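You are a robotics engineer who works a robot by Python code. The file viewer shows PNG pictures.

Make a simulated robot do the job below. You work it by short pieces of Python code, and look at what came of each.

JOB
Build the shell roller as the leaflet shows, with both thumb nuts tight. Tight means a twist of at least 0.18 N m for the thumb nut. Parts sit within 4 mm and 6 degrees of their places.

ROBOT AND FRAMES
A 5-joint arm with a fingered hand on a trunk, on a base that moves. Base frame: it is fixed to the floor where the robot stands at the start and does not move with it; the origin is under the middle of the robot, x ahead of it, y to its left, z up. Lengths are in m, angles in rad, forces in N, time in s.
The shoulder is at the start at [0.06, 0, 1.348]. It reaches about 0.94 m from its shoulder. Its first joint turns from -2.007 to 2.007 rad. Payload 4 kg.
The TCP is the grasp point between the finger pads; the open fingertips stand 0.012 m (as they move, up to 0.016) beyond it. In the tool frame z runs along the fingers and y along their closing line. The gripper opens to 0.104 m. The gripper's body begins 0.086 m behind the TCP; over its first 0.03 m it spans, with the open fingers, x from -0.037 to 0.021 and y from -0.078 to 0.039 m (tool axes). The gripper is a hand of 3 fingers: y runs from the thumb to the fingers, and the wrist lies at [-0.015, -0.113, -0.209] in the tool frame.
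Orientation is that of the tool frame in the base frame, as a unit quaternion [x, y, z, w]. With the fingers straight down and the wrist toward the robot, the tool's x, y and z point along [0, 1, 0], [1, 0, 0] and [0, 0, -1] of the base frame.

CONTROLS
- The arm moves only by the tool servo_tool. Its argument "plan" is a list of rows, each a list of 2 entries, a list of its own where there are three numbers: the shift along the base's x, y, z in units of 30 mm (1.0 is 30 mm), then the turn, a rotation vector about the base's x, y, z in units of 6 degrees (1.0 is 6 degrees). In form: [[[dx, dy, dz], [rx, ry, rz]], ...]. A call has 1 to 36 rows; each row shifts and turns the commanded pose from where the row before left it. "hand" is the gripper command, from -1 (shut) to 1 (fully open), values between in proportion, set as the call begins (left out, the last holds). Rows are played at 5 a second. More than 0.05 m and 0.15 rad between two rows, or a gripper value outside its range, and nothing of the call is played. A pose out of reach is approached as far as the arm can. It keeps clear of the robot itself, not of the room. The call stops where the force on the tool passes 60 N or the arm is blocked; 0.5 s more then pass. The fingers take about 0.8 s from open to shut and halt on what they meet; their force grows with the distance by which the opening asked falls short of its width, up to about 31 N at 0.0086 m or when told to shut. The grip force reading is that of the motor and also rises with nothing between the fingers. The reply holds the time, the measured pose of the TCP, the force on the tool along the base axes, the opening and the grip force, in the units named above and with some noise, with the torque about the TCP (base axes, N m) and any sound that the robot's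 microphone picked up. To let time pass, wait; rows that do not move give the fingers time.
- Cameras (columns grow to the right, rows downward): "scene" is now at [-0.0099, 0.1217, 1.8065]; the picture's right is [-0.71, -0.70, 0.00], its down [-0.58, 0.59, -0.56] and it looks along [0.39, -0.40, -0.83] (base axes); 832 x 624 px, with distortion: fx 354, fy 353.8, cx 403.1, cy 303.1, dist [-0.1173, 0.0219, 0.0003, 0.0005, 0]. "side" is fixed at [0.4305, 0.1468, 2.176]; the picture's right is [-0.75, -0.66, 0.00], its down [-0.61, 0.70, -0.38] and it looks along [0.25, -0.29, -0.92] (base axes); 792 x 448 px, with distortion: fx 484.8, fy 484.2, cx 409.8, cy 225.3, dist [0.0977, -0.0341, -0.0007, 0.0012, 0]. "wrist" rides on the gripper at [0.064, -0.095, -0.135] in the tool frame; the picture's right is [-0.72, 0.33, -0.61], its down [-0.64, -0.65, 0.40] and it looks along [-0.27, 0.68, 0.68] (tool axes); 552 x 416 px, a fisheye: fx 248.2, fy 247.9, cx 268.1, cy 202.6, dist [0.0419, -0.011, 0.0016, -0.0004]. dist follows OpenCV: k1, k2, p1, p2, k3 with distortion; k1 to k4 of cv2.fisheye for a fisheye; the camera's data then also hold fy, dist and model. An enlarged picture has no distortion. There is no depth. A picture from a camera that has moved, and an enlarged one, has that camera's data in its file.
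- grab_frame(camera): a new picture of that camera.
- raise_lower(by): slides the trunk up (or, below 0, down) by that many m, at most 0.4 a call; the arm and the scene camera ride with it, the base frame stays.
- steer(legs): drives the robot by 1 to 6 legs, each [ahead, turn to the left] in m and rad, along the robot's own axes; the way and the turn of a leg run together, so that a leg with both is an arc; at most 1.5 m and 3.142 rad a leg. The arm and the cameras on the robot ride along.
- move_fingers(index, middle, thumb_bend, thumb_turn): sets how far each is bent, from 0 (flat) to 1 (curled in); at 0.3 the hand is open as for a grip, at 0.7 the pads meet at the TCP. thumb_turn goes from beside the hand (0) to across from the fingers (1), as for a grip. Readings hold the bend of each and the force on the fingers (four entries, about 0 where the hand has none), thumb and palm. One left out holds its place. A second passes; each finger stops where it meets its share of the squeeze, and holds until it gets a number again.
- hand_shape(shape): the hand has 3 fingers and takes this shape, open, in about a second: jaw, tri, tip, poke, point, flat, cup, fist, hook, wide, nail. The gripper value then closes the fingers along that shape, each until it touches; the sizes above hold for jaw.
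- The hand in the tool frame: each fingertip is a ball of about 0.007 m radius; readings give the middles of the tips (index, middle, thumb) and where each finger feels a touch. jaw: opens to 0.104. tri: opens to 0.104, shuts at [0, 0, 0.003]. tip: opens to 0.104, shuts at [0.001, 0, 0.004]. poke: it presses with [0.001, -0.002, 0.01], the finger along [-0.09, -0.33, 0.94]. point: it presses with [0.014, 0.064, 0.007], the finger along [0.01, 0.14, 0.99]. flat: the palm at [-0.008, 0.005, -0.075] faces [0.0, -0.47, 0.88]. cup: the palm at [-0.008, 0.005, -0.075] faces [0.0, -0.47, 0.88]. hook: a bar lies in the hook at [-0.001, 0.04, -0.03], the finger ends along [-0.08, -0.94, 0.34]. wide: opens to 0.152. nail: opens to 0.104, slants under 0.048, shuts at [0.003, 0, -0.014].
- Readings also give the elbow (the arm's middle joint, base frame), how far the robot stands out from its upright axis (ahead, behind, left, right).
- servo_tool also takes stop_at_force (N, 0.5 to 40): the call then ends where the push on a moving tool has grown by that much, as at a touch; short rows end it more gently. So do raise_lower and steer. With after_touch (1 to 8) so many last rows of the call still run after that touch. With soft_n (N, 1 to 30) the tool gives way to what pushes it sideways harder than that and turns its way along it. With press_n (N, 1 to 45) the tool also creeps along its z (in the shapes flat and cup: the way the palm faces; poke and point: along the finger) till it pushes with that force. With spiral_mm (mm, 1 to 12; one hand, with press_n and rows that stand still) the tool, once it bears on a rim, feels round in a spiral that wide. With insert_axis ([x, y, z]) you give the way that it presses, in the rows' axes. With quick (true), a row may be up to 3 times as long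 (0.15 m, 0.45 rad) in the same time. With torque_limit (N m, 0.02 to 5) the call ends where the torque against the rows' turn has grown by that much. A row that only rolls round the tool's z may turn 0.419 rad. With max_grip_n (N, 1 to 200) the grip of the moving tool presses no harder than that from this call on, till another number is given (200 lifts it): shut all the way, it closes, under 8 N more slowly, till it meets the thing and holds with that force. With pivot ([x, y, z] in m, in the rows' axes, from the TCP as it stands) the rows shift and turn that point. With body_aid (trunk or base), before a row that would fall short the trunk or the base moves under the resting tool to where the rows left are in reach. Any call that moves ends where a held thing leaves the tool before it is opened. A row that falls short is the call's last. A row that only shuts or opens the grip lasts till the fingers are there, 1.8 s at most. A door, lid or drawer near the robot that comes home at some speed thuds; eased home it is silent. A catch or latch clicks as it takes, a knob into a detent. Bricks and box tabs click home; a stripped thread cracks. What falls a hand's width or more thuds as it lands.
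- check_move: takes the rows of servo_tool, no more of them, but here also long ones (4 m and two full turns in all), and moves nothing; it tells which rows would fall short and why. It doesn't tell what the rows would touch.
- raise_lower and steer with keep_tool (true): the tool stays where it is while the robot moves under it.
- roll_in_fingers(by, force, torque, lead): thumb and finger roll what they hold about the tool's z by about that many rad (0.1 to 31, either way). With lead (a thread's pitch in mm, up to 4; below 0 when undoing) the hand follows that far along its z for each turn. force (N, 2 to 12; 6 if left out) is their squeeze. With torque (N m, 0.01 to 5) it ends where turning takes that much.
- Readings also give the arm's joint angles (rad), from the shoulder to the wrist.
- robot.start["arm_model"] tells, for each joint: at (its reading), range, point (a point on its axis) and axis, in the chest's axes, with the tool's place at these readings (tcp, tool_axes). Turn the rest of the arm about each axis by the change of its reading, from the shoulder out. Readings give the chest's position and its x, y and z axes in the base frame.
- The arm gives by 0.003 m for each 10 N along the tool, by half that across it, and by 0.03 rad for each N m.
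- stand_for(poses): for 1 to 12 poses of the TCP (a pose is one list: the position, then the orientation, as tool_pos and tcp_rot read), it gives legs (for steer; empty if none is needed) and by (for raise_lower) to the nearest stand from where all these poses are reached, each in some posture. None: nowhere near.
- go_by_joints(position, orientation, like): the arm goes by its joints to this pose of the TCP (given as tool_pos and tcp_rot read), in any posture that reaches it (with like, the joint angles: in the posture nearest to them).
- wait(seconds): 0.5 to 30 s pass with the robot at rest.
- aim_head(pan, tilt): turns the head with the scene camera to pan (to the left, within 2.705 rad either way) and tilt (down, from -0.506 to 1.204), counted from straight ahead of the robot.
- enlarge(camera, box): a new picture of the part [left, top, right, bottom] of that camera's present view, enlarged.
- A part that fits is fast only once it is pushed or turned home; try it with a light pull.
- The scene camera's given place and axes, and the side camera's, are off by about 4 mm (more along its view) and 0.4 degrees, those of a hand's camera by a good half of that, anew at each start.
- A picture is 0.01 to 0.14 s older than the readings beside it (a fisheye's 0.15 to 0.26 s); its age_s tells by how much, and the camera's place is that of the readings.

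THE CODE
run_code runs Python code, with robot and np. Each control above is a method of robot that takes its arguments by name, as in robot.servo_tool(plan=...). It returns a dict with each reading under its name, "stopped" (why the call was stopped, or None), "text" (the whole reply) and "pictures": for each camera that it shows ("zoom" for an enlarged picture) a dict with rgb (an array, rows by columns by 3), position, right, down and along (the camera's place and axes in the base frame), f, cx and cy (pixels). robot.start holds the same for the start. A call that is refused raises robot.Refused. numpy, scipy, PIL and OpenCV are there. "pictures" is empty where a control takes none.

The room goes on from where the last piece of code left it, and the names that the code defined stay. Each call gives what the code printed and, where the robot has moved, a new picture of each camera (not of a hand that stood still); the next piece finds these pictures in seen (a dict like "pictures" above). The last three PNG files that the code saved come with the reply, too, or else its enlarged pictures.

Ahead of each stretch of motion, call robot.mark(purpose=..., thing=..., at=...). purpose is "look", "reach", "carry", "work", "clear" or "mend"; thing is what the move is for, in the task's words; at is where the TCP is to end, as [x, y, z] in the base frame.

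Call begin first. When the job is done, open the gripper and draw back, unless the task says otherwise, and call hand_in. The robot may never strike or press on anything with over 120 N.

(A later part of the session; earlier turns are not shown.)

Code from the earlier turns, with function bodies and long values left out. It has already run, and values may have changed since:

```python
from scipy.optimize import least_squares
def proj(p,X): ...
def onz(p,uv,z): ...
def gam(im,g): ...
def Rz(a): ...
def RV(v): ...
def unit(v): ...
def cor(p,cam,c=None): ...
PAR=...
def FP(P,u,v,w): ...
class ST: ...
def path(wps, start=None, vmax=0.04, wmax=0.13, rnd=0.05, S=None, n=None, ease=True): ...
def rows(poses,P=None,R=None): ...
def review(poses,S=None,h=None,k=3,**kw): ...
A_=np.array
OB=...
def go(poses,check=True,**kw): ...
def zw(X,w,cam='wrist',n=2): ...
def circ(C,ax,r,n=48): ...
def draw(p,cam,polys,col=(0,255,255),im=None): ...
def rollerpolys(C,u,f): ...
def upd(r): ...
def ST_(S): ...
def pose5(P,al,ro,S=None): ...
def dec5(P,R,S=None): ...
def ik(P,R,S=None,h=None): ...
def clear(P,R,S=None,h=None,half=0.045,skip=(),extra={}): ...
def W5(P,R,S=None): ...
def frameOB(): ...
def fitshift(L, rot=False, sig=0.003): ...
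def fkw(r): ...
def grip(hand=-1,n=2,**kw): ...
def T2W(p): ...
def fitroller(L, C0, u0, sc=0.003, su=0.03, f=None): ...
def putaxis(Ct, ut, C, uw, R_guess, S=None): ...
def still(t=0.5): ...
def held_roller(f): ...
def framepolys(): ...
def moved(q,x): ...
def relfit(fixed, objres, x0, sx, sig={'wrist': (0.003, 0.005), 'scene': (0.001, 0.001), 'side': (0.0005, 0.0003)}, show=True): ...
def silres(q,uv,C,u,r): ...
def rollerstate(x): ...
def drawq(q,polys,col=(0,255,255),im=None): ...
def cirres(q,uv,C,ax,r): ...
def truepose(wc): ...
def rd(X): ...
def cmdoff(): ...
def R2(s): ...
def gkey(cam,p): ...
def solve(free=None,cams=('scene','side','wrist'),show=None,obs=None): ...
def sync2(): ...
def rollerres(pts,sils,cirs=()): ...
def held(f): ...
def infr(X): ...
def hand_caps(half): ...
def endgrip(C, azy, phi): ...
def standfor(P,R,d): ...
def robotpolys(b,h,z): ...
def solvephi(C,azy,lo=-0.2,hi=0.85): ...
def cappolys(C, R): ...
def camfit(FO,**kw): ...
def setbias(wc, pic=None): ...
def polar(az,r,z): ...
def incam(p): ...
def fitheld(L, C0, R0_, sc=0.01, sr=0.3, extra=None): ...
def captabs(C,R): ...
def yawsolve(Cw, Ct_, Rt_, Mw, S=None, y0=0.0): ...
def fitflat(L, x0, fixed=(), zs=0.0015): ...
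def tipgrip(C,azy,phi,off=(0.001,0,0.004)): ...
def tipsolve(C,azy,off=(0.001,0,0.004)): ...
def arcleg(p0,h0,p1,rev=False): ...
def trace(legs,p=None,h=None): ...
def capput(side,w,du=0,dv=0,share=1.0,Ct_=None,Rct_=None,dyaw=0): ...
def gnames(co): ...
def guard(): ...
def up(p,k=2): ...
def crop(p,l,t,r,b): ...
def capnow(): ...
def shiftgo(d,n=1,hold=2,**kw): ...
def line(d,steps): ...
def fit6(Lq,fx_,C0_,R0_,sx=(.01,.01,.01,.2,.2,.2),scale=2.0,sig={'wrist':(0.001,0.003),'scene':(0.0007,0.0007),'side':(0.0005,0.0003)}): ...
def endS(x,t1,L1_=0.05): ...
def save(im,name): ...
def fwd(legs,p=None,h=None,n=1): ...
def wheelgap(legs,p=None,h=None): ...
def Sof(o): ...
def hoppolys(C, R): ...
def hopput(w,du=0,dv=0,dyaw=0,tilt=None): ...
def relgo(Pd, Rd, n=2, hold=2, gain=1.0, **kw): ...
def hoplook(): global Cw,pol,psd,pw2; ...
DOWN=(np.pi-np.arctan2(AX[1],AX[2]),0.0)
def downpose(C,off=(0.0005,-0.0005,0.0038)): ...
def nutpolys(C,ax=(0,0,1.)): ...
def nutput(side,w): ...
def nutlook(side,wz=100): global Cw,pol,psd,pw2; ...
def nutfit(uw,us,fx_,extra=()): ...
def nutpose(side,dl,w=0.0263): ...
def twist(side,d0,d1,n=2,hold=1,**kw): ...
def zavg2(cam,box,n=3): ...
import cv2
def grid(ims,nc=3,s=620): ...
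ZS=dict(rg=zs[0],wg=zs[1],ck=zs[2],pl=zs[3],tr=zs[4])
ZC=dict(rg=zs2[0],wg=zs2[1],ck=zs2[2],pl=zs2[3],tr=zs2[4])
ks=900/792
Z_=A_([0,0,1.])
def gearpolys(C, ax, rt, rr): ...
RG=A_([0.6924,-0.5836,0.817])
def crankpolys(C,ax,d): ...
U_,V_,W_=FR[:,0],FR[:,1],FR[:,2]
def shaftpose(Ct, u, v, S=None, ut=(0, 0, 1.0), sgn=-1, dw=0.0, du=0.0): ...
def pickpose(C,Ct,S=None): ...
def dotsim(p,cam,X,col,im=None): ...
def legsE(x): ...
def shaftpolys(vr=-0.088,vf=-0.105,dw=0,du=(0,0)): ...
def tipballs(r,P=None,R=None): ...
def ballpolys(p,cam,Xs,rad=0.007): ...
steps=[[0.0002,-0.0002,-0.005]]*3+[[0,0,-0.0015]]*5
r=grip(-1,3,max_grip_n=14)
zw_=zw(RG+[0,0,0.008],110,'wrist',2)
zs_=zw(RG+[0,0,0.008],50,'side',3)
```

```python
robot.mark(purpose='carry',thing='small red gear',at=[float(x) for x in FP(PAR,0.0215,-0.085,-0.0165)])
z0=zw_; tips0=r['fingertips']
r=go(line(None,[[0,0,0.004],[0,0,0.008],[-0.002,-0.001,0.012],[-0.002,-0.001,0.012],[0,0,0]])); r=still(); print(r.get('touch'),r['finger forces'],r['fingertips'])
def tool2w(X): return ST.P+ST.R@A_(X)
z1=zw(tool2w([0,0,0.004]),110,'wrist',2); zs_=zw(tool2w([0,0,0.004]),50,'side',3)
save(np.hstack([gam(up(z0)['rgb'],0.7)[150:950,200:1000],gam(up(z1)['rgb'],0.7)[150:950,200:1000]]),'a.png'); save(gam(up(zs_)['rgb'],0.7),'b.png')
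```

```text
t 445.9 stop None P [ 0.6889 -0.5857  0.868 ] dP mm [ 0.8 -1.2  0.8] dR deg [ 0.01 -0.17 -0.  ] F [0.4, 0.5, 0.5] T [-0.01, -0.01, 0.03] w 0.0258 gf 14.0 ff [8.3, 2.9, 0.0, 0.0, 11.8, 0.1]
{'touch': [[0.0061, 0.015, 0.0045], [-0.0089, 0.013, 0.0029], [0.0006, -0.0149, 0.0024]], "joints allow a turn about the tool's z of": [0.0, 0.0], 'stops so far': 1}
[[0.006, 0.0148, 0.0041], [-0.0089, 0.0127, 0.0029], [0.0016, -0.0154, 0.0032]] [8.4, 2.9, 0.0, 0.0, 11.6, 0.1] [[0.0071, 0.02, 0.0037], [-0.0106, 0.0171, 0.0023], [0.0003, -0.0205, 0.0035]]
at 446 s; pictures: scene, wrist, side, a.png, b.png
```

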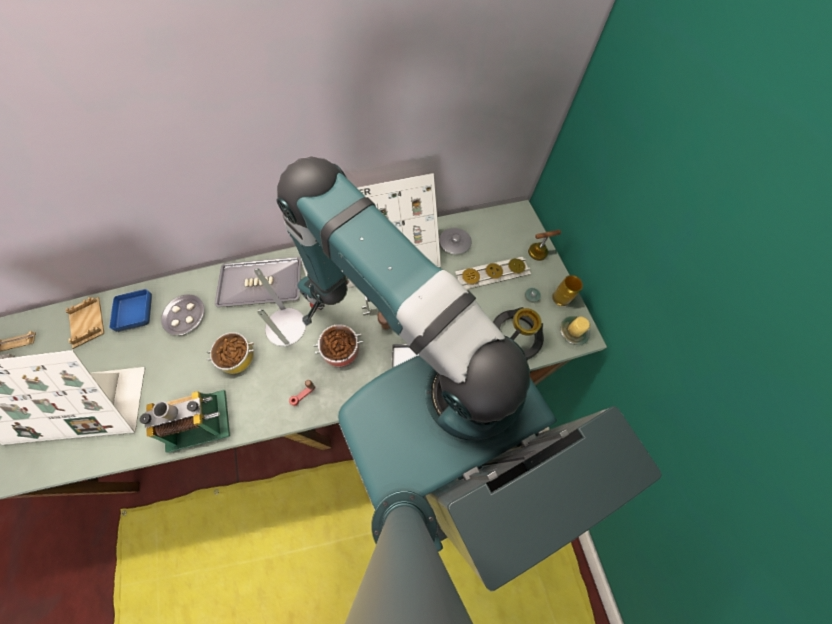

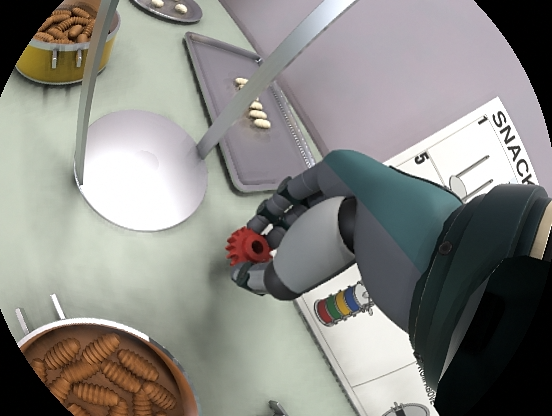

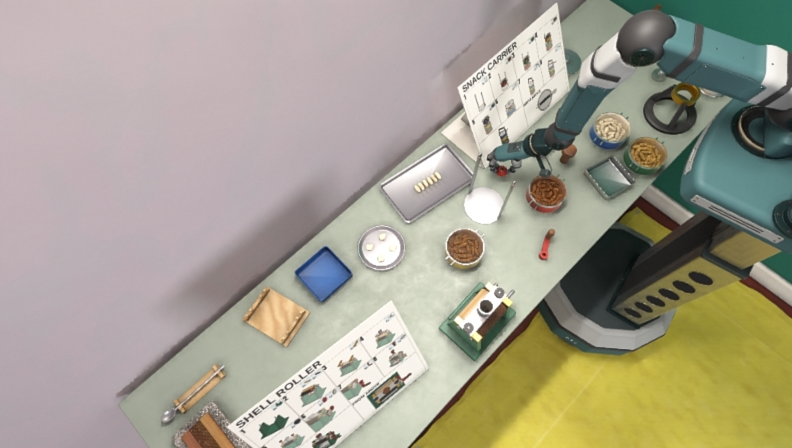

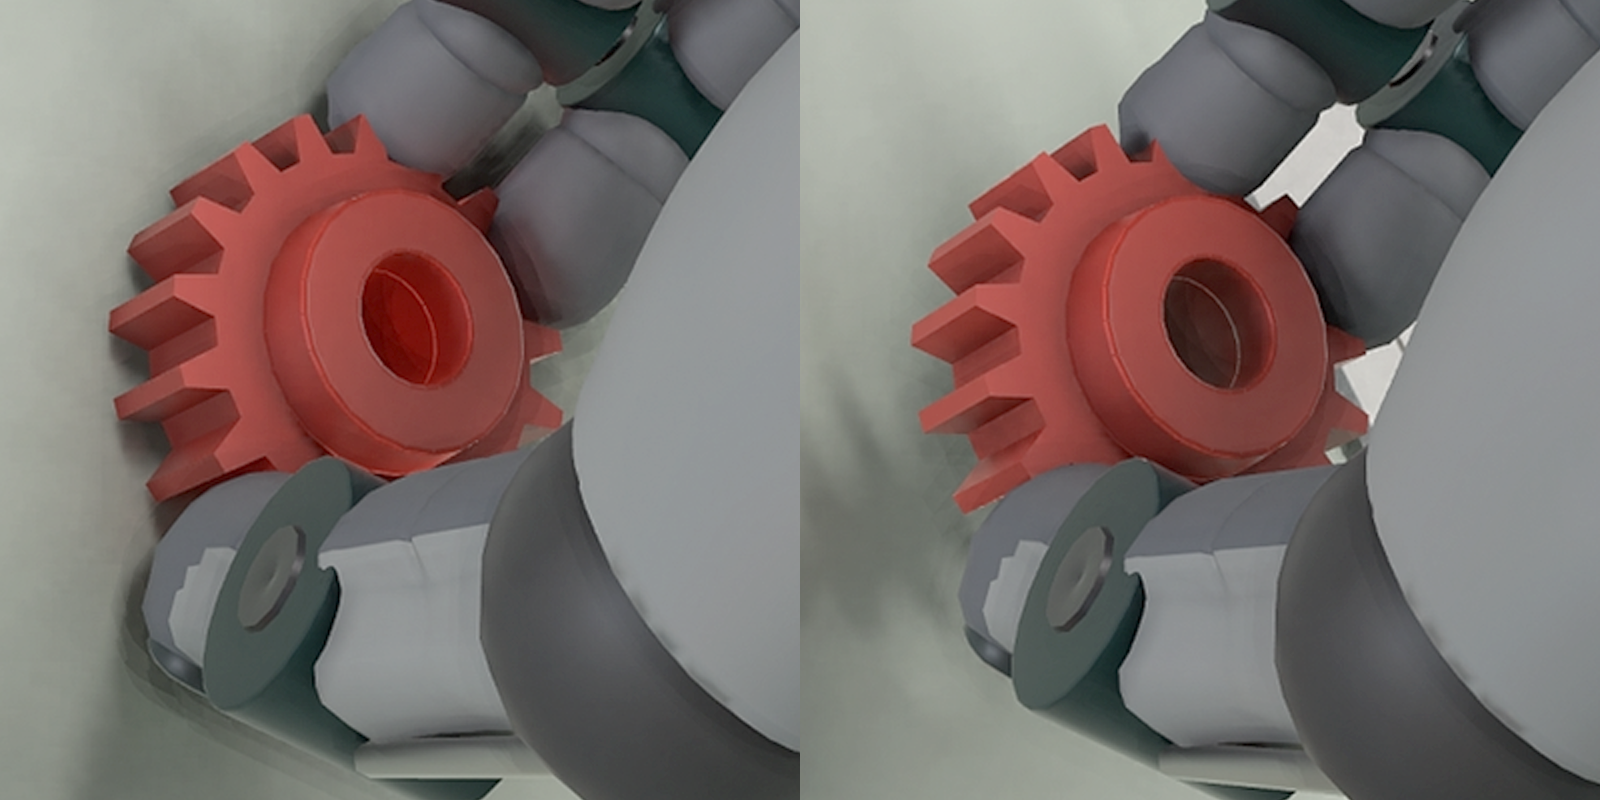

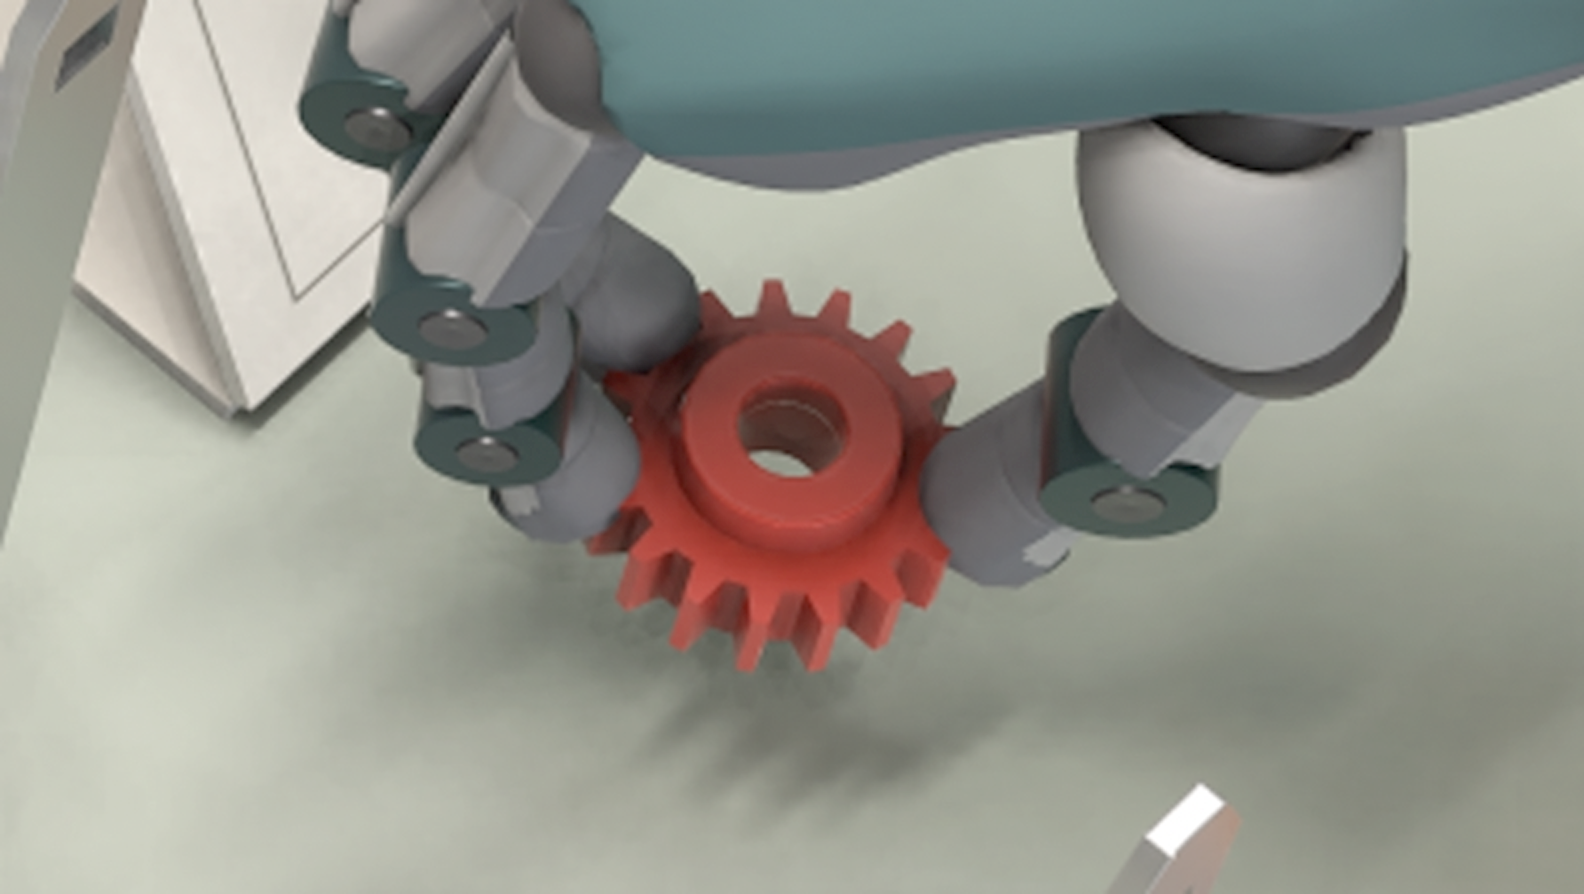

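```python
from scipy.ndimage import map_coordinates, gaussian_filter
def gearmodel(n,rr,rt,wr,wt,rh=0.0106,rb=0.0053,T=0.010,Hh=0.015):
    # frame: origin at the inner face's centre, z toward the hub
    pts=[];tan=[]
    def sg(a,b,k):
        a,b=A_(a),A_(b)
        for f in np.linspace(0.2,0.8,k): pts.append(a+(b-a)*f); tan.append(unit(b-a))
    for i in range(n):
        Rk=Rz(2*np.pi*i/n); r0=np.sqrt(rr*rr-wr*wr)
        for s in(-1,1):
            for z in(0,T): sg(Rk@[r0,s*wr,z],Rk@[rt,s*wt,z],2)
            sg(Rk@[rt,s*wt,0],Rk@[rt,s*wt,T],3)
        for z in(0,T):
            pts.append(Rk@[rt,0,z]); tan.append(Rk@[0,1,0]); Rm=Rz(2*np.pi*(i+0.5)/n); pts.append(Rm@[rr,0,z]); tan.append(Rm@[0,1,0])
    for r_,z,k in[(rh,Hh,48),(rb,Hh,40),(rh,T,32)]:
        for t in np.linspace(0,2*np.pi,k,endpoint=False): pts.append(A_([r_*np.cos(t),r_*np.sin(t),z])); tan.append(A_([-np.sin(t),np.cos(t),0]))
    def inside(X,e=0.00008):
        r_=np.hypot(X[...,0],X[...,1]); a=np.arctan2(X[...,1],X[...,0]); a=(a+np.pi/n)%(2*np.pi/n)-np.pi/n; x,y=r_*np.cos(a),np.abs(r_*np.sin(a)); z=X[...,2]
        tooth=(x<rt-e)&(y<wt+(wr-wt)*(rt-x)/(rt-rr)-e)
        return (r_>rb+e)&(z>e)&(((z<T-e)&((r_<rr-e)|tooth))|((z<Hh-e)&(r_<rh-e)))
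    return A_(pts),A_(tan),inside
def edgeobs(q,img,C,Rm,model,mask,sr=8,thr=2.0):
    pts,tan,inside=model; o=Rm.T@(q['position']-C); d=o-pts; d/=np.linalg.norm(d,axis=1)[:,None]
    vis=~inside(pts[:,None,:]+d[:,None,:]*np.arange(0.0003,0.07,0.0003)[None,:,None]).any(1)
    idx=np.nonzero(vis)[0]; Xw=C+pts[idx]@Rm.T; uv=proj(q,Xw); t=proj(q,Xw+0.0002*tan[idx]@Rm.T)-uv; L=np.linalg.norm(t,axis=1); t/=L[:,None]; nn=np.c_[-t[:,1],t[:,0]]
    s=np.arange(-sr,sr+0.01,0.25); g=0
    for k in(-1.5,0,1.5):
        Pp=uv[:,None,:]+nn[:,None,:]*s[None,:,None]+k*t[:,None,:]
        g=g+np.stack([map_coordinates(img[...,c],[Pp[...,1],Pp[...,0]],order=1,mode='nearest') for c in range(3)],-1)/3
    g=np.linalg.norm(np.gradient(g,0.25,axis=1),axis=2); gw=g*np.exp(-0.5*(s/(0.7*sr))**2); j=gw.argmax(1); m=uv+nn*s[j][:,None]
    mk=map_coordinates(mask.astype(float),[uv[:,1],uv[:,0]],order=0,mode='constant')>0
    ok=mk&(j>1)&(j<len(s)-2)&(g[np.arange(len(j)),j]>thr)&(L>0.35*np.percentile(L,90))
    return idx[ok],m[ok],nn[ok]
def edgefit(views,C,Rm,mk,prm,free=(),lock=(),srs=(8,5,3,2,2),prior=None):
    # views: (camera, float picture, mask, shift allowed in px); lock: indices of the 6 pose values held
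    C=A_(C).copy(); Rm=Rm.copy(); prm=dict(prm); sh=np.zeros((len(views),2))
    for sr in srs:
        M=mk(**prm); vs=[]
        for k,(q,img,mask,al) in enumerate(views):
            q2=dict(q); q2['cx']=q['cx']+sh[k,0]; q2['cy']=q['cy']+sh[k,1]; vs.append(edgeobs(q2,img,C,Rm,M,mask,sr))
        def res(x):
            p=dict(prm); p.update({k:prm[k]+x[6+i]*1e-3 for i,k in enumerate(free)}); pts=mk(**p)[0] if free else M[0]
            Rn=RV(x[3:6]*0.02)@Rm; s_=sh+x[6+len(free):].reshape(-1,2); out=[]
            for k,((q,img,mask,al),(idx,m,nn)) in enumerate(zip(views,vs)):
                out+=[((proj(q,C+x[:3]*1e-3+pts[idx]@Rn.T)+s_[k]-m)*nn).sum(1),s_[k]/max(al,1e-3)*0.7]
            out.append(x[list(lock)]*1e3)
            if prior is not None: out.append(prior(C+x[:3]*1e-3,Rn))
            return np.concatenate(out)
        so=least_squares(res,np.zeros(6+len(free)+2*len(views)),loss='soft_l1',f_scale=0.5); x=so.x
        C=C+x[:3]*1e-3; Rm=RV(x[3:6]*0.02)@Rm; prm.update({k:prm[k]+x[6+i]*1e-3 for i,k in enumerate(free)}); sh=sh+x[6+len(free):].reshape(-1,2)
    return C,Rm,prm,dict(n=[len(v[0]) for v in vs],med=round(float(np.median(np.abs(so.fun))),2),sh=sh.round(1).tolist(),vs=vs)
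def fimg(p): return gaussian_filter(p['rgb'].astype(float),(0.6,0.6,0))
def redmask(p,k=5):
    a=p['rgb'].astype(int); m=((a[...,0]>1.6*a[...,1])&(a[...,0]-a[...,1]>30)).astype(np.uint8); return cv2.dilate(m,np.ones((k,k),np.uint8))
def showfit(q,p,C,Rm,M,ob,sh=(0,0),k=2):
    im=gam(up(p,k)['rgb'],0.7).copy(); uv=(proj(q,C+M[0][ob[0]]@Rm.T)+sh+0.5)*k-0.5
    for u,v in uv: cv2.circle(im,(int(u*16),int(v*16)),24,(0,255,255),-1,cv2.LINE_AA,4)
    return im
PRG=dict(n=16,rr=0.015,rt=0.0185,wr=0.0016,wt=0.0007,rh=0.0106,rb=0.0053,T=0.010,Hh=0.015)
# first: on the table, in the side and scene pictures, for the tooth phase and sizes
qs=cor(ZS['rg'],'side'); X=onz(qs,A_((441,175))/ks,0.827); ph=np.arctan2(X[1]-RG[1],X[0]-RG[0]); print(np.degrees(ph))
views=[(qs,fimg(ZS['rg']),redmask(ZS['rg']),3),(cor(ZC['rg'],'scene'),fimg(ZC['rg']),redmask(ZC['rg']),3)]
C_,Rm_,PRG,info=edgefit(views,RG,Rz(ph),gearmodel,PRG,free=('rr','rt','wr','wt','rh','rb','T','Hh'),lock=(2,3,4)); print(C_,{k:round(v,5) for k,v in PRG.items()},info['n'],info['med'],info['sh'])
q0=incam(z0); P0_,R0w=T2W(z0); Ct=R0w.T@(C_-P0_)+[0,0.0015,0]; Rt=R0w.T@Rm_
Ct0,Rt0,_,i0=edgefit([(q0,fimg(z0),redmask(z0),0)],Ct,Rt,gearmodel,PRG,srs=(14,10,8,5,3,2,2)); print('table',Ct0,np.degrees(Rt0[:,2]),'expected axis',np.degrees(R0w.T@Z_),i0['n'],i0['med'])
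q1=incam(z1); Ct1,Rt1,_,i1=edgefit([(q1,fimg(z1),redmask(z1),0)],Ct0,Rt0,gearmodel,PRG,srs=(10,8,5,3,2,2)); print('lifted',Ct1,np.degrees(Rt1[:,2]),i1['n'],i1['med'])
M=gearmodel(**PRG); save(np.hstack([showfit(q0,z0,Ct0,Rt0,M,i0['vs'][0])[150:950,200:1000],showfit(q1,z1,Ct1,Rt1,M,i1['vs'][0])[150:950,200:1000]]),'a.png')
```

```text
-52.177536106330344
[ 0.6921 -0.5836  0.817 ] {'n': 16, 'rr': np.float64(0.0154), 'rt': np.float64(0.0188), 'wr': np.float64(0.00142), 'wt': np.float64(0.00117), 'rh': np.float64(0.01032), 'rb': np.float64(0.00527), 'T': np.float64(0.00926), 'Hh': np.float64(0.0147)} [234, 220] 0.32 [[1.7, 0.0], [1.0, -2.4]]
table [ 0.0012 -0.002   0.0116] [  0.5821   1.3297 -57.2774] expected axis [  0.3102  -0.2775 -57.2943] [161] 0.49
lifted [ 0.0049 -0.0074  0.0021] [  0.513    2.5511 -57.2367] [112] 0.49
at 446 s; pictures: a.png
```

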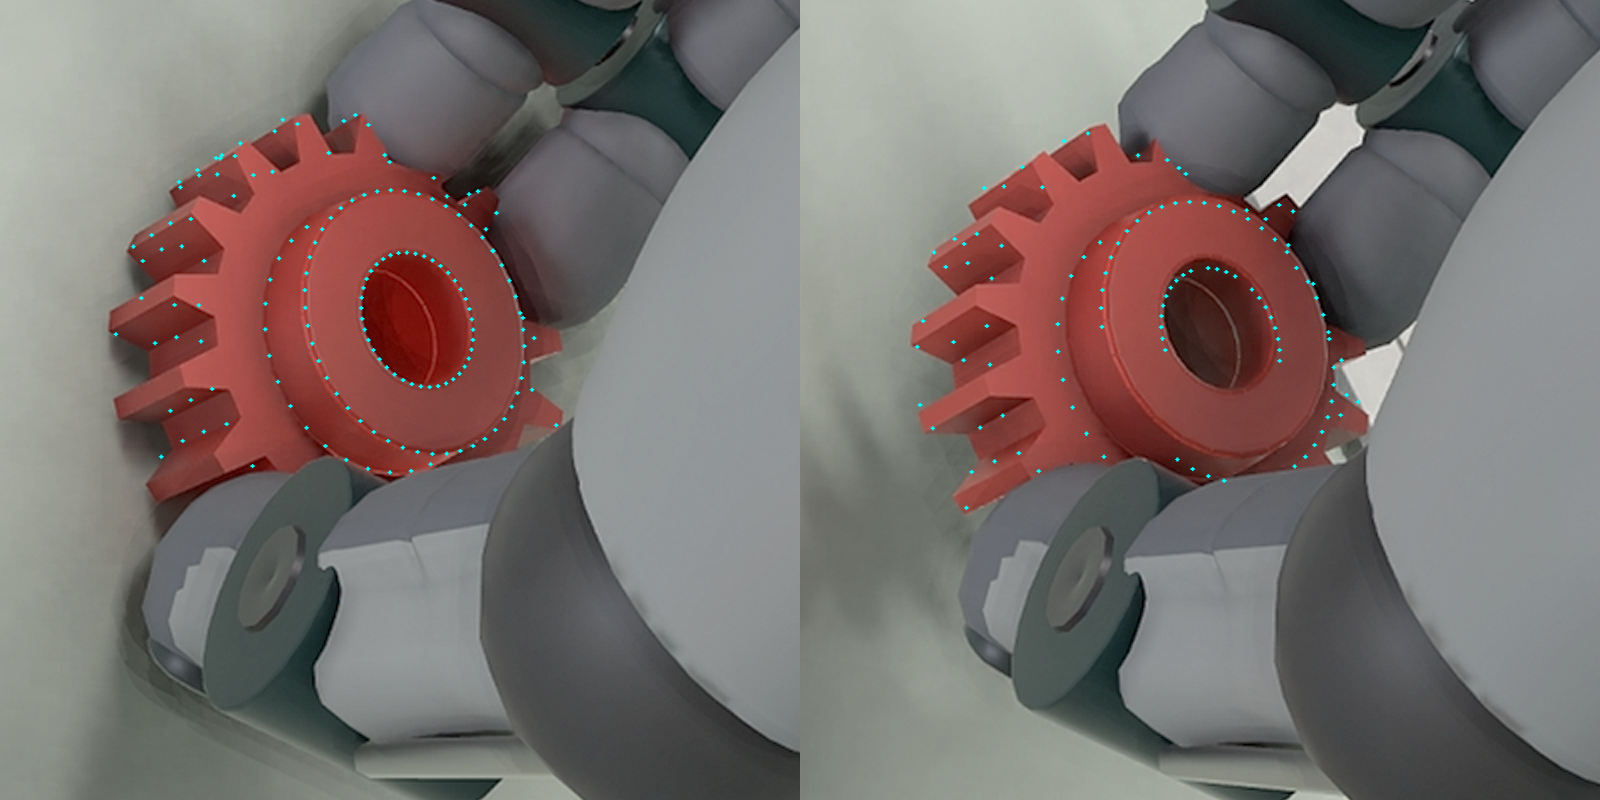

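```python
PRG=dict(n=17,rr=0.015,rt=0.0186,wr=0.0018,wt=0.0008,rh=0.0105,rb=0.0053,T=0.010,Hh=0.015)
C_,Rm_,PRG,info=edgefit(views,RG,Rz(ph),gearmodel,PRG,free=('rr','rt','wr','wt','rh','rb','T','Hh'),lock=(2,3,4),srs=(6,4,3,2,2)); print(C_,{k:round(float(v),5) for k,v in PRG.items()},info['n'],info['med'],info['sh'])
Ct=R0w.T@(C_-P0_)+[0,0.0015,0]; Rt=R0w.T@Rm_
Ct0,Rt0,PR2,i0=edgefit([(q0,fimg(z0),redmask(z0),0)],Ct,Rt,gearmodel,PRG,srs=(12,8,5,3),lock=(2,3,4))
Ct0,Rt0,PR2,i0=edgefit([(q0,fimg(z0),redmask(z0),0)],Ct0,Rt0,gearmodel,PRG,srs=(4,3,2,2),free=('rr','wr','wt','rh','rb','T','Hh'));print({k:round(float(v),5) for k,v in PR2.items()})
print('table',Ct0,np.degrees(Rt0[:,2]),'expected',R0w.T@(C_-P0_),np.degrees(R0w.T@Z_),i0['n'],i0['med'])
Ct1,Rt1,_,i1=edgefit([(q1,fimg(z1),redmask(z1),0)],Ct0,Rt0,gearmodel,PR2,srs=(10,8,5),lock=(2,))
Ct1,Rt1,_,i1=edgefit([(q1,fimg(z1),redmask(z1),0)],Ct1,Rt1,gearmodel,PR2,srs=(4,3,2,2)); print('lifted',Ct1,np.degrees(Rt1[:,2]),i1['n'],i1['med'])
M=gearmodel(**PR2); save(np.hstack([showfit(q0,z0,Ct0,Rt0,M,i0['vs'][0])[150:950,200:1000],showfit(q1,z1,Ct1,Rt1,M,i1['vs'][0])[150:950,200:1000]]),'a.png')
```

```text
[ 0.6921 -0.5834  0.817 ] {'n': 17.0, 'rr': 0.01512, 'rt': 0.0187, 'wr': 0.00171, 'wt': 0.00085, 'rh': 0.01032, 'rb': 0.00527, 'T': 0.00994, 'Hh': 0.01491} [297, 294] 0.06 [[1.9, -0.2], [1.2, -1.3]]
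{'n': 17.0, 'rr': 0.01509, 'rt': 0.0187, 'wr': 0.00168, 'wt': 0.00083, 'rh': 0.01046, 'rb': 0.00525, 'T': 0.00996, 'Hh': 0.01509}
table [0.0002 0.     0.0144] [  0.1047  -0.0392 -57.2957] expected [-0.0007 -0.001   0.0155] [  0.3102  -0.2775 -57.2943] [224] 0.13
lifted [0.0001 0.0025 0.0131] [  3.159   -6.0974 -56.8828] [159] 0.37
at 446 s; pictures: a.png
```

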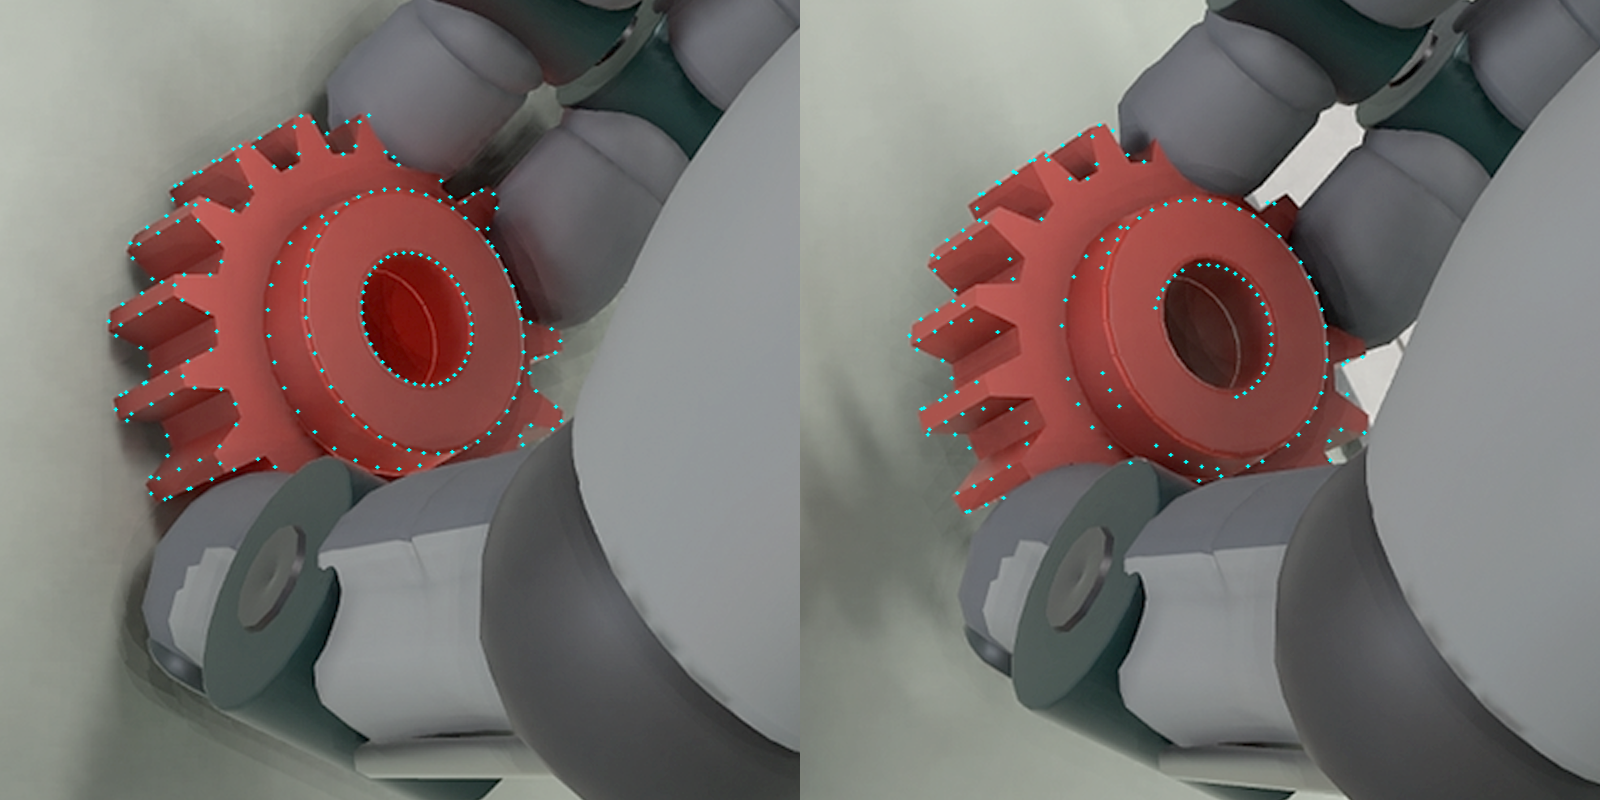

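```python
def score(views,C,Rm,M,sh):
    s=0
    for k,(q,img,mask,al) in enumerate(views):
        q2=dict(q); q2['cx']=q['cx']+sh[k][0]; q2['cy']=q['cy']+sh[k][1]
        idx,m,nn=edgeobs(q2,img,C,Rm,M,mask,2); e=((proj(q2,C+M[0][idx]@Rm.T)-m)*nn).sum(1); s+=np.exp(-0.5*(e/0.35)**2).sum()
    return s
def multifit(views,C,Rm,mk,prm,n=10,sp=0.0007,sa=0.025,spin=0.04,srs=(5,3,2,2),seed=0,**kw):
    rg=np.random.default_rng(seed); M=mk(**prm); best=[]
    for i in range(n):
        k=0 if i==0 else 1
        try: o=edgefit(views,C+k*rg.normal(0,sp,3),RV(k*rg.normal(0,sa,3))@Rm@Rz(k*rg.normal(0,spin)),mk,prm,srs=srs,**kw)
        except Exception as e: continue
        best.append((score(views,o[0],o[1],M,o[3]['sh']),o))
    best.sort(key=lambda t:-t[0]); print('scores',[round(b[0]) for b in best[:6]]); return best[0][1]
PRG=PR2
Ct1,Rt1,_,i1=multifit([(q1,fimg(z1),redmask(z1),0)],Ct0,Rt0,gearmodel,PRG,n=14); print('lifted',Ct1,np.degrees(Rt1[:,2]),i1['n'],i1['med'])
save(showfit(q1,z1,Ct1,Rt1,M,i1['vs'][0])[150:950,200:1000],'a.png')
# side camera check of the true pose
qs1=cor(zs_,'side'); Cw,Rw,_,iw=multifit([(qs1,fimg(zs_),redmask(zs_),0)],tool2w(Ct1),ST.R@Rt1,gearmodel,PRG,n=8,lock=(2,)); print('side: in tool',ST.R.T@(Cw-ST.P),np.degrees(ST.R.T@Rw[:,2]),iw['n'],iw['med'])
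```

```text
scores [52, 50, 47, 47, 46, 45]
lifted [ 0.     -0.0006  0.0121] [  1.0047   2.1266 -57.2475] [121] 0.49
scores [180, 147, 121, 105, 97, 86]
side: in tool [0.0004 0.0006 0.012 ] [  1.6834   1.0929 -57.2606] [244] 0.15
at 446 s; pictures: a.png
```

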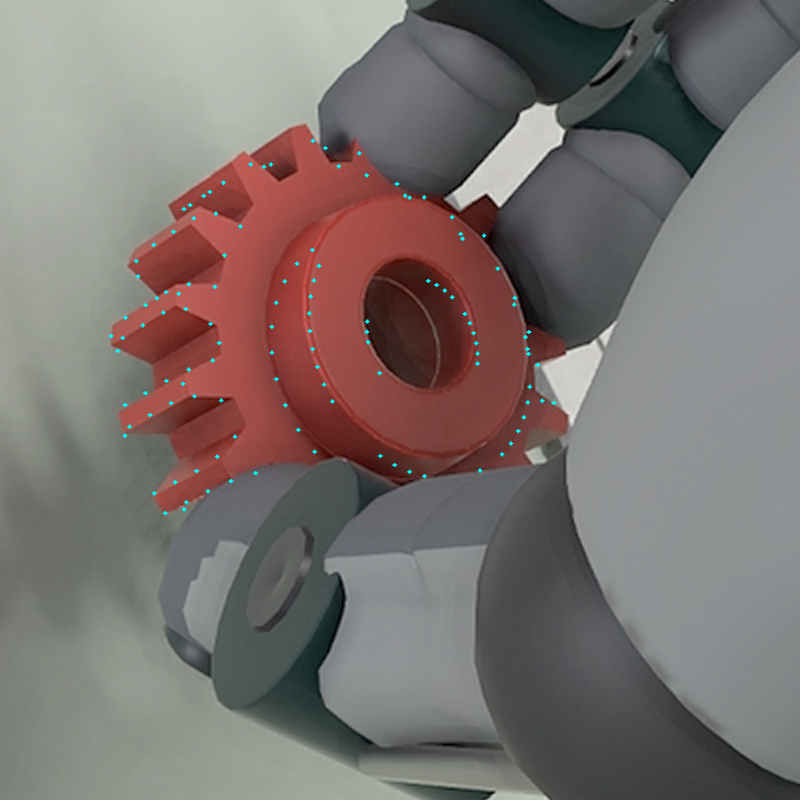

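```python
def coarse(q,img,mask,C,Rm,M,rng=25,spins=np.radians([-4,-2,0,2,4])):
    gx=np.gradient(img,axis=1); gy=np.gradient(img,axis=0); best=(-1,)
    for sp in spins:
        R2_=Rm@Rz(sp); pts,tan,inside=M; o=R2_.T@(q['position']-C); d=o-pts; d/=np.linalg.norm(d,axis=1)[:,None]
        vis=~inside(pts[:,None,:]+d[:,None,:]*np.arange(0.0003,0.07,0.0003)[None,:,None]).any(1)
        Xw=C+pts[vis]@R2_.T; uv=proj(q,Xw); t=proj(q,Xw+0.0002*tan[vis]@R2_.T)-uv; t/=np.linalg.norm(t,axis=1)[:,None]; nn=np.c_[-t[:,1],t[:,0]]
        ui=uv.round().astype(int); H_,W__=mask.shape
        for dy in range(-rng,rng+1):
            for dx in range(-rng,rng+1):
                x=np.clip(ui[:,0]+dx,0,W__-1); y=np.clip(ui[:,1]+dy,0,H_-1)
                g=np.linalg.norm(gx[y,x]*nn[:,:1]+gy[y,x]*nn[:,1:],axis=1); s=(np.minimum(g,8)*mask[y,x]).sum()
                if s>best[0]: best=(s,dx,dy,R2_)
    dep=(C-q['position'])@q['along']; return C+(best[1]*q['right']+best[2]*q['down'])*dep/q['f'],best[3]
def fitview(q,p,mask,C,Rm,mk,prm,n=6,rng=25,spins=np.radians([-4,-2,0,2,4]),**kw):
    img=fimg(p); C2,R2_=coarse(q,gaussian_filter(img,(1,1,0)),mask,C,Rm,mk(**prm),rng,spins)
    return multifit([(q,img,mask,0)],C2,R2_,mk,prm,n=n,sp=0.0003,sa=0.02,spin=0.015,**kw)
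Ct1,Rt1,_,i1=fitview(q1,z1,redmask(z1),Ct0,Rt0,gearmodel,PRG); print('lifted',Ct1,np.degrees(Rt1[:,2]),i1['n'],i1['med'])
save(showfit(q1,z1,Ct1,Rt1,M,i1['vs'][0])[150:950,200:1000],'a.png')
```

```text
scores [163, 162, 160, 158, 158, 152]
lifted [0.0002 0.0021 0.0136] [  1.5943   0.3797 -57.2723] [212] 0.16
at 446 s; pictures: a.png
```

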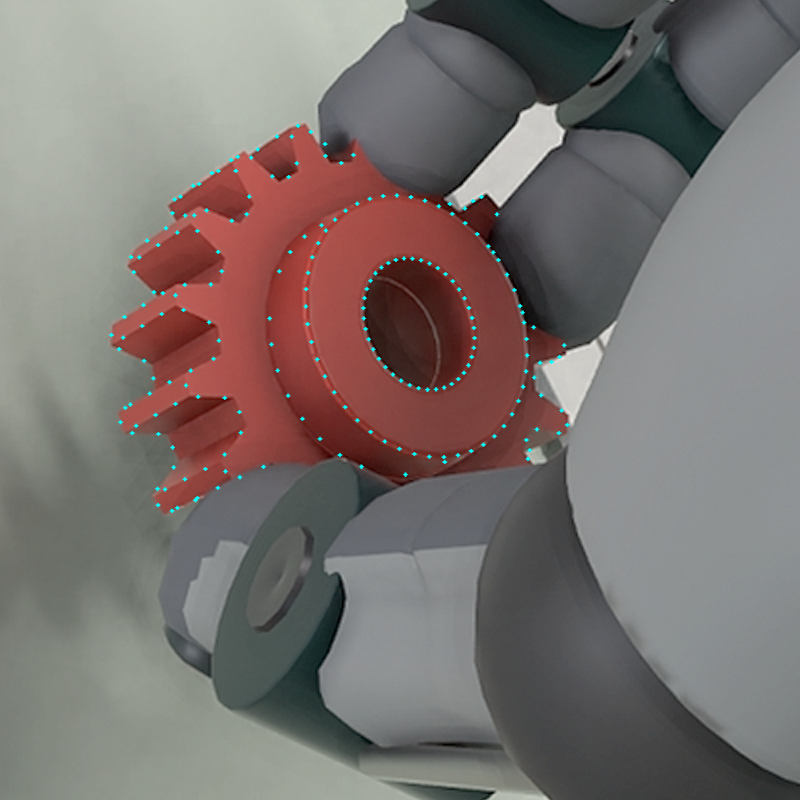

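```python
VR,VF=-0.089,-0.106
OB['shafts']=np.vstack([circ(FP(PAR,u,v,-0.0165),V_,0.005,8) for u,ve in[(0.0215,VR),(-0.0215,VF)] for v in np.linspace(-0.07,ve,8)])
OB.pop('rg',None)
Ctg=A_([0.0003,0.0012,0.0132]); utg=unit(-Rt1[:,2]+A_([0,-0.003,0]))
Ph,Rh,psi=shaftpose(Ctg,0.0215,VR-0.009,ut=utg); print(Ph,np.degrees(psi),np.degrees(dec5(Ph,Rh)),Rh@utg)
Pf,Rf,psi=shaftpose(Ctg,0.0215,-0.0715,ut=utg); print(Pf,np.degrees(psi),np.degrees(dec5(Pf,Rf)),clear(Pf,Rf,half=0.024)[:5])
Pb,Rb,_=shaftpose(Ctg,0.0215,VR-0.06,ut=utg,dw=0.006)
d=np.radians
wps=[(A_([0.672,-0.598,0.94]),DOWN[0],0.0),(A_([0.56,-0.60,1.0]),d(140),d(35)),(A_([0.495,-0.48,0.985]),d(130),d(95)),W5(Pb,Rb),W5(Ph,Rh)]
ps=path(wps); review(ps,half=0.024,k=5)
print(robot.check_move(plan=rows(ps))['text'][:300])
```

```text
[ 0.4801 -0.2937  0.9142] -57.79498035267011 [ 64.3286 120.0926 141.6176  -0.    ] [0.0364 0.9993 0.    ]
[ 0.4811 -0.2673  0.9142] -59.92131268518039 [ 65.4839 120.9238 143.8894  -0.    ] [(0.004, 'frame', 'f1t'), (0.005, 'caps', 'thumb'), (0.01, 'nuts', 'thumb'), (0.01, 'shafts', 'f1t'), (0.029, 'table', 'f2')]
22 rows; clear [(0.017, 'shafts', 'f1t', 21), (0.03, 'caps', 'thumb', 21), (0.03, 'frame', 'f2t', 21), (0.03, 'nuts', 'thumb', 21), (0.03, 'snack', 'f2', 0)]
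 q min [-1.    0.84  1.79 -1.31  0.    0.29] max [-0.32  1.43  2.5  -0.59  2.47  0.49]
every row is in reach
fingertips at the last pose, as now bent (base frame): [[0.498, -0.291, 0.901], [0.481, -0.291, 0.893], [0.47, -0.29, 0.931]]
at 446 s; pictures: scene, wrist, side
```

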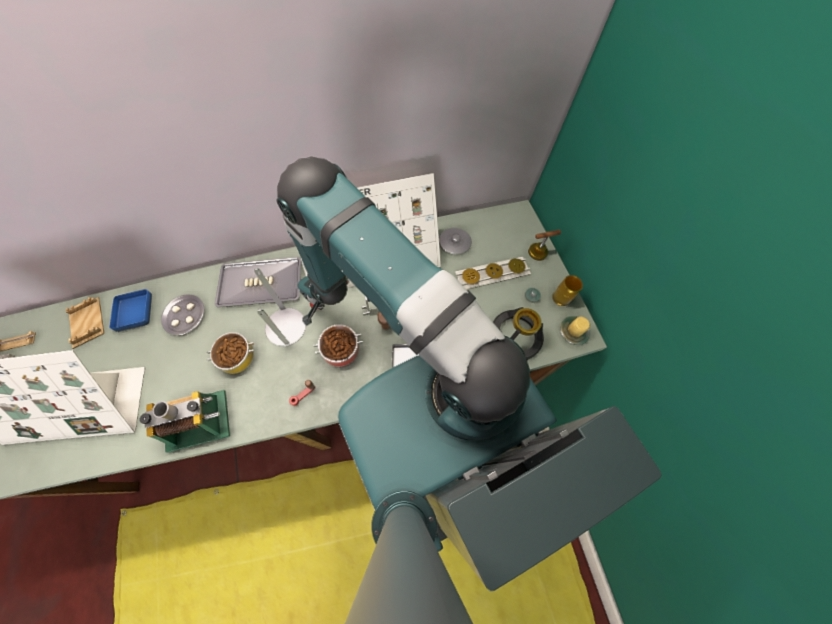

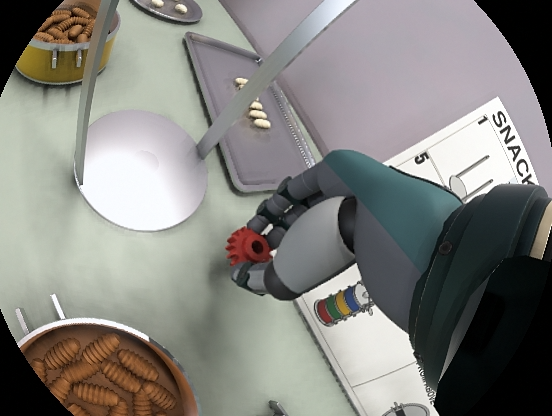

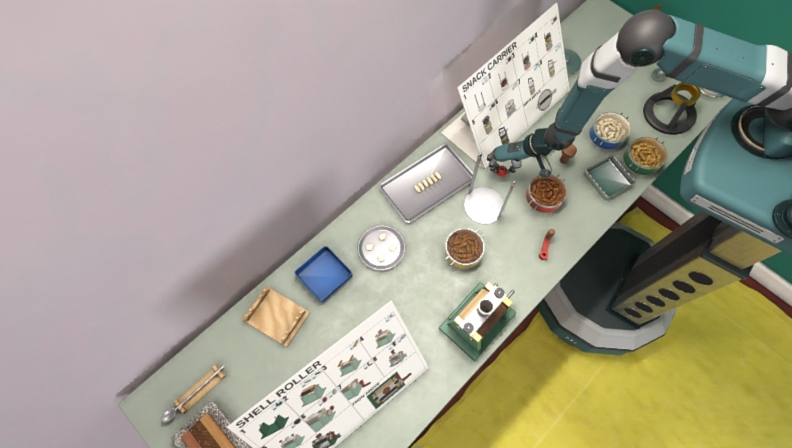

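```python
def perob(ps,**kw):
    m={}
    for i,(P_,R_) in enumerate(ps):
        for c,o,part in clear(P_,R_,**kw):
            if o not in m or c<m[o][0]: m[o]=(c,part,i)
    print(sorted([(v[0],k,v[1],v[2]) for k,v in m.items()])[:10])
wps=[(A_([0.672,-0.598,0.935]),DOWN[0],0.0),(A_([0.575,-0.585,0.975]),d(140),d(30)),(A_([0.505,-0.47,0.965]),d(130),d(95)),W5(Pb,Rb),W5(Ph,Rh)]
ps=path(wps); review(ps,half=0.024,k=1); perob(ps,half=0.024)
```

```text
22 rows; clear [(0.017, 'shafts', 'f1t', 21)]
 q min [-1.    0.92  1.79 -1.3   0.    0.32] max [-0.32  1.43  2.4  -0.59  2.47  0.49]
[(0.017, 'shafts', 'f1t', 21), (0.03, 'caps', 'thumb', 21), (0.03, 'frame', 'f2t', 21), (0.03, 'nuts', 'thumb', 21), (0.03, 'snack', 'f2', 0), (0.03, 'table', 'f2', 21), (0.036, 'rods', 'f1', 12), (0.037, 'pots', 'f1', 20), (0.051, 'crankh', 'neck', 18), (0.084, 'hopper', 'thumb', 21)]
at 446 s; pictures: none, as the robot has not moved
```

```python
robot.mark(purpose='carry',thing='small red gear',at=[float(x) for x in Pf])
r=go(ps+[ps[-1]]); r=still(); print(r.get('touch'),r['finger forces'],r['fingertips'],ST.P-Ph,np.degrees(dec5(ST.P,ST.R)))
def shots(X,ww=130,ws=46,wc=46):
    return zw(X,ww,'wrist',2),zw(X,ws,'side',3),zw(X,wc,'scene',3)
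a,b,c=shots(FP(PAR,0.012,VR,-0.0165),150,56,56)
gp=gearpolys(tool2w(Ctg),-ST.R@utg,0.0187,0.015)
save(draw(up(a),'wrist',shaftpolys(VR,VF)+gp),'a.png'); save(draw(up(b),'side',shaftpolys(VR,VF)+gp),'b.png'); save(draw(up(c),'scene',shaftpolys(VR,VF)+gp),'c.png')
```

```text
t 451.9 stop None P [ 0.4816 -0.2937  0.9136] dP mm [ 1.5  0.  -0.6] dR deg [-0.18 -0.34  0.08] F [0.5, -0.1, 0.1] T [-0.04, 0.01, 0.01] w 0.0247 gf 14.1 ff [9.1, 3.9, 0.0, 0.1, 12.2, 0.1]
{'touch': [[0.0054, 0.0152, 0.0041], [-0.0081, 0.0126, 0.0038], [-0.0004, -0.0158, 0.0034]], "joints allow a turn about the tool's z of": [0.0, 0.0], 'stops so far': 1}
[[0.005, 0.0148, 0.0039], [-0.0082, 0.0135, 0.003], [0.0, -0.0154, 0.0033]] [9.1, 4.1, 0.0, 0.0, 12.2, 0.1] [[0.0055, 0.0189, 0.0042], [-0.0101, 0.0178, 0.003], [-0.0011, -0.0213, 0.0026]] [ 0.0014  0.     -0.0006] [ 64.1695 120.104  141.1703   0.0113]
at 452 s; pictures: scene, wrist, side, a.png, b.png, c.png
```

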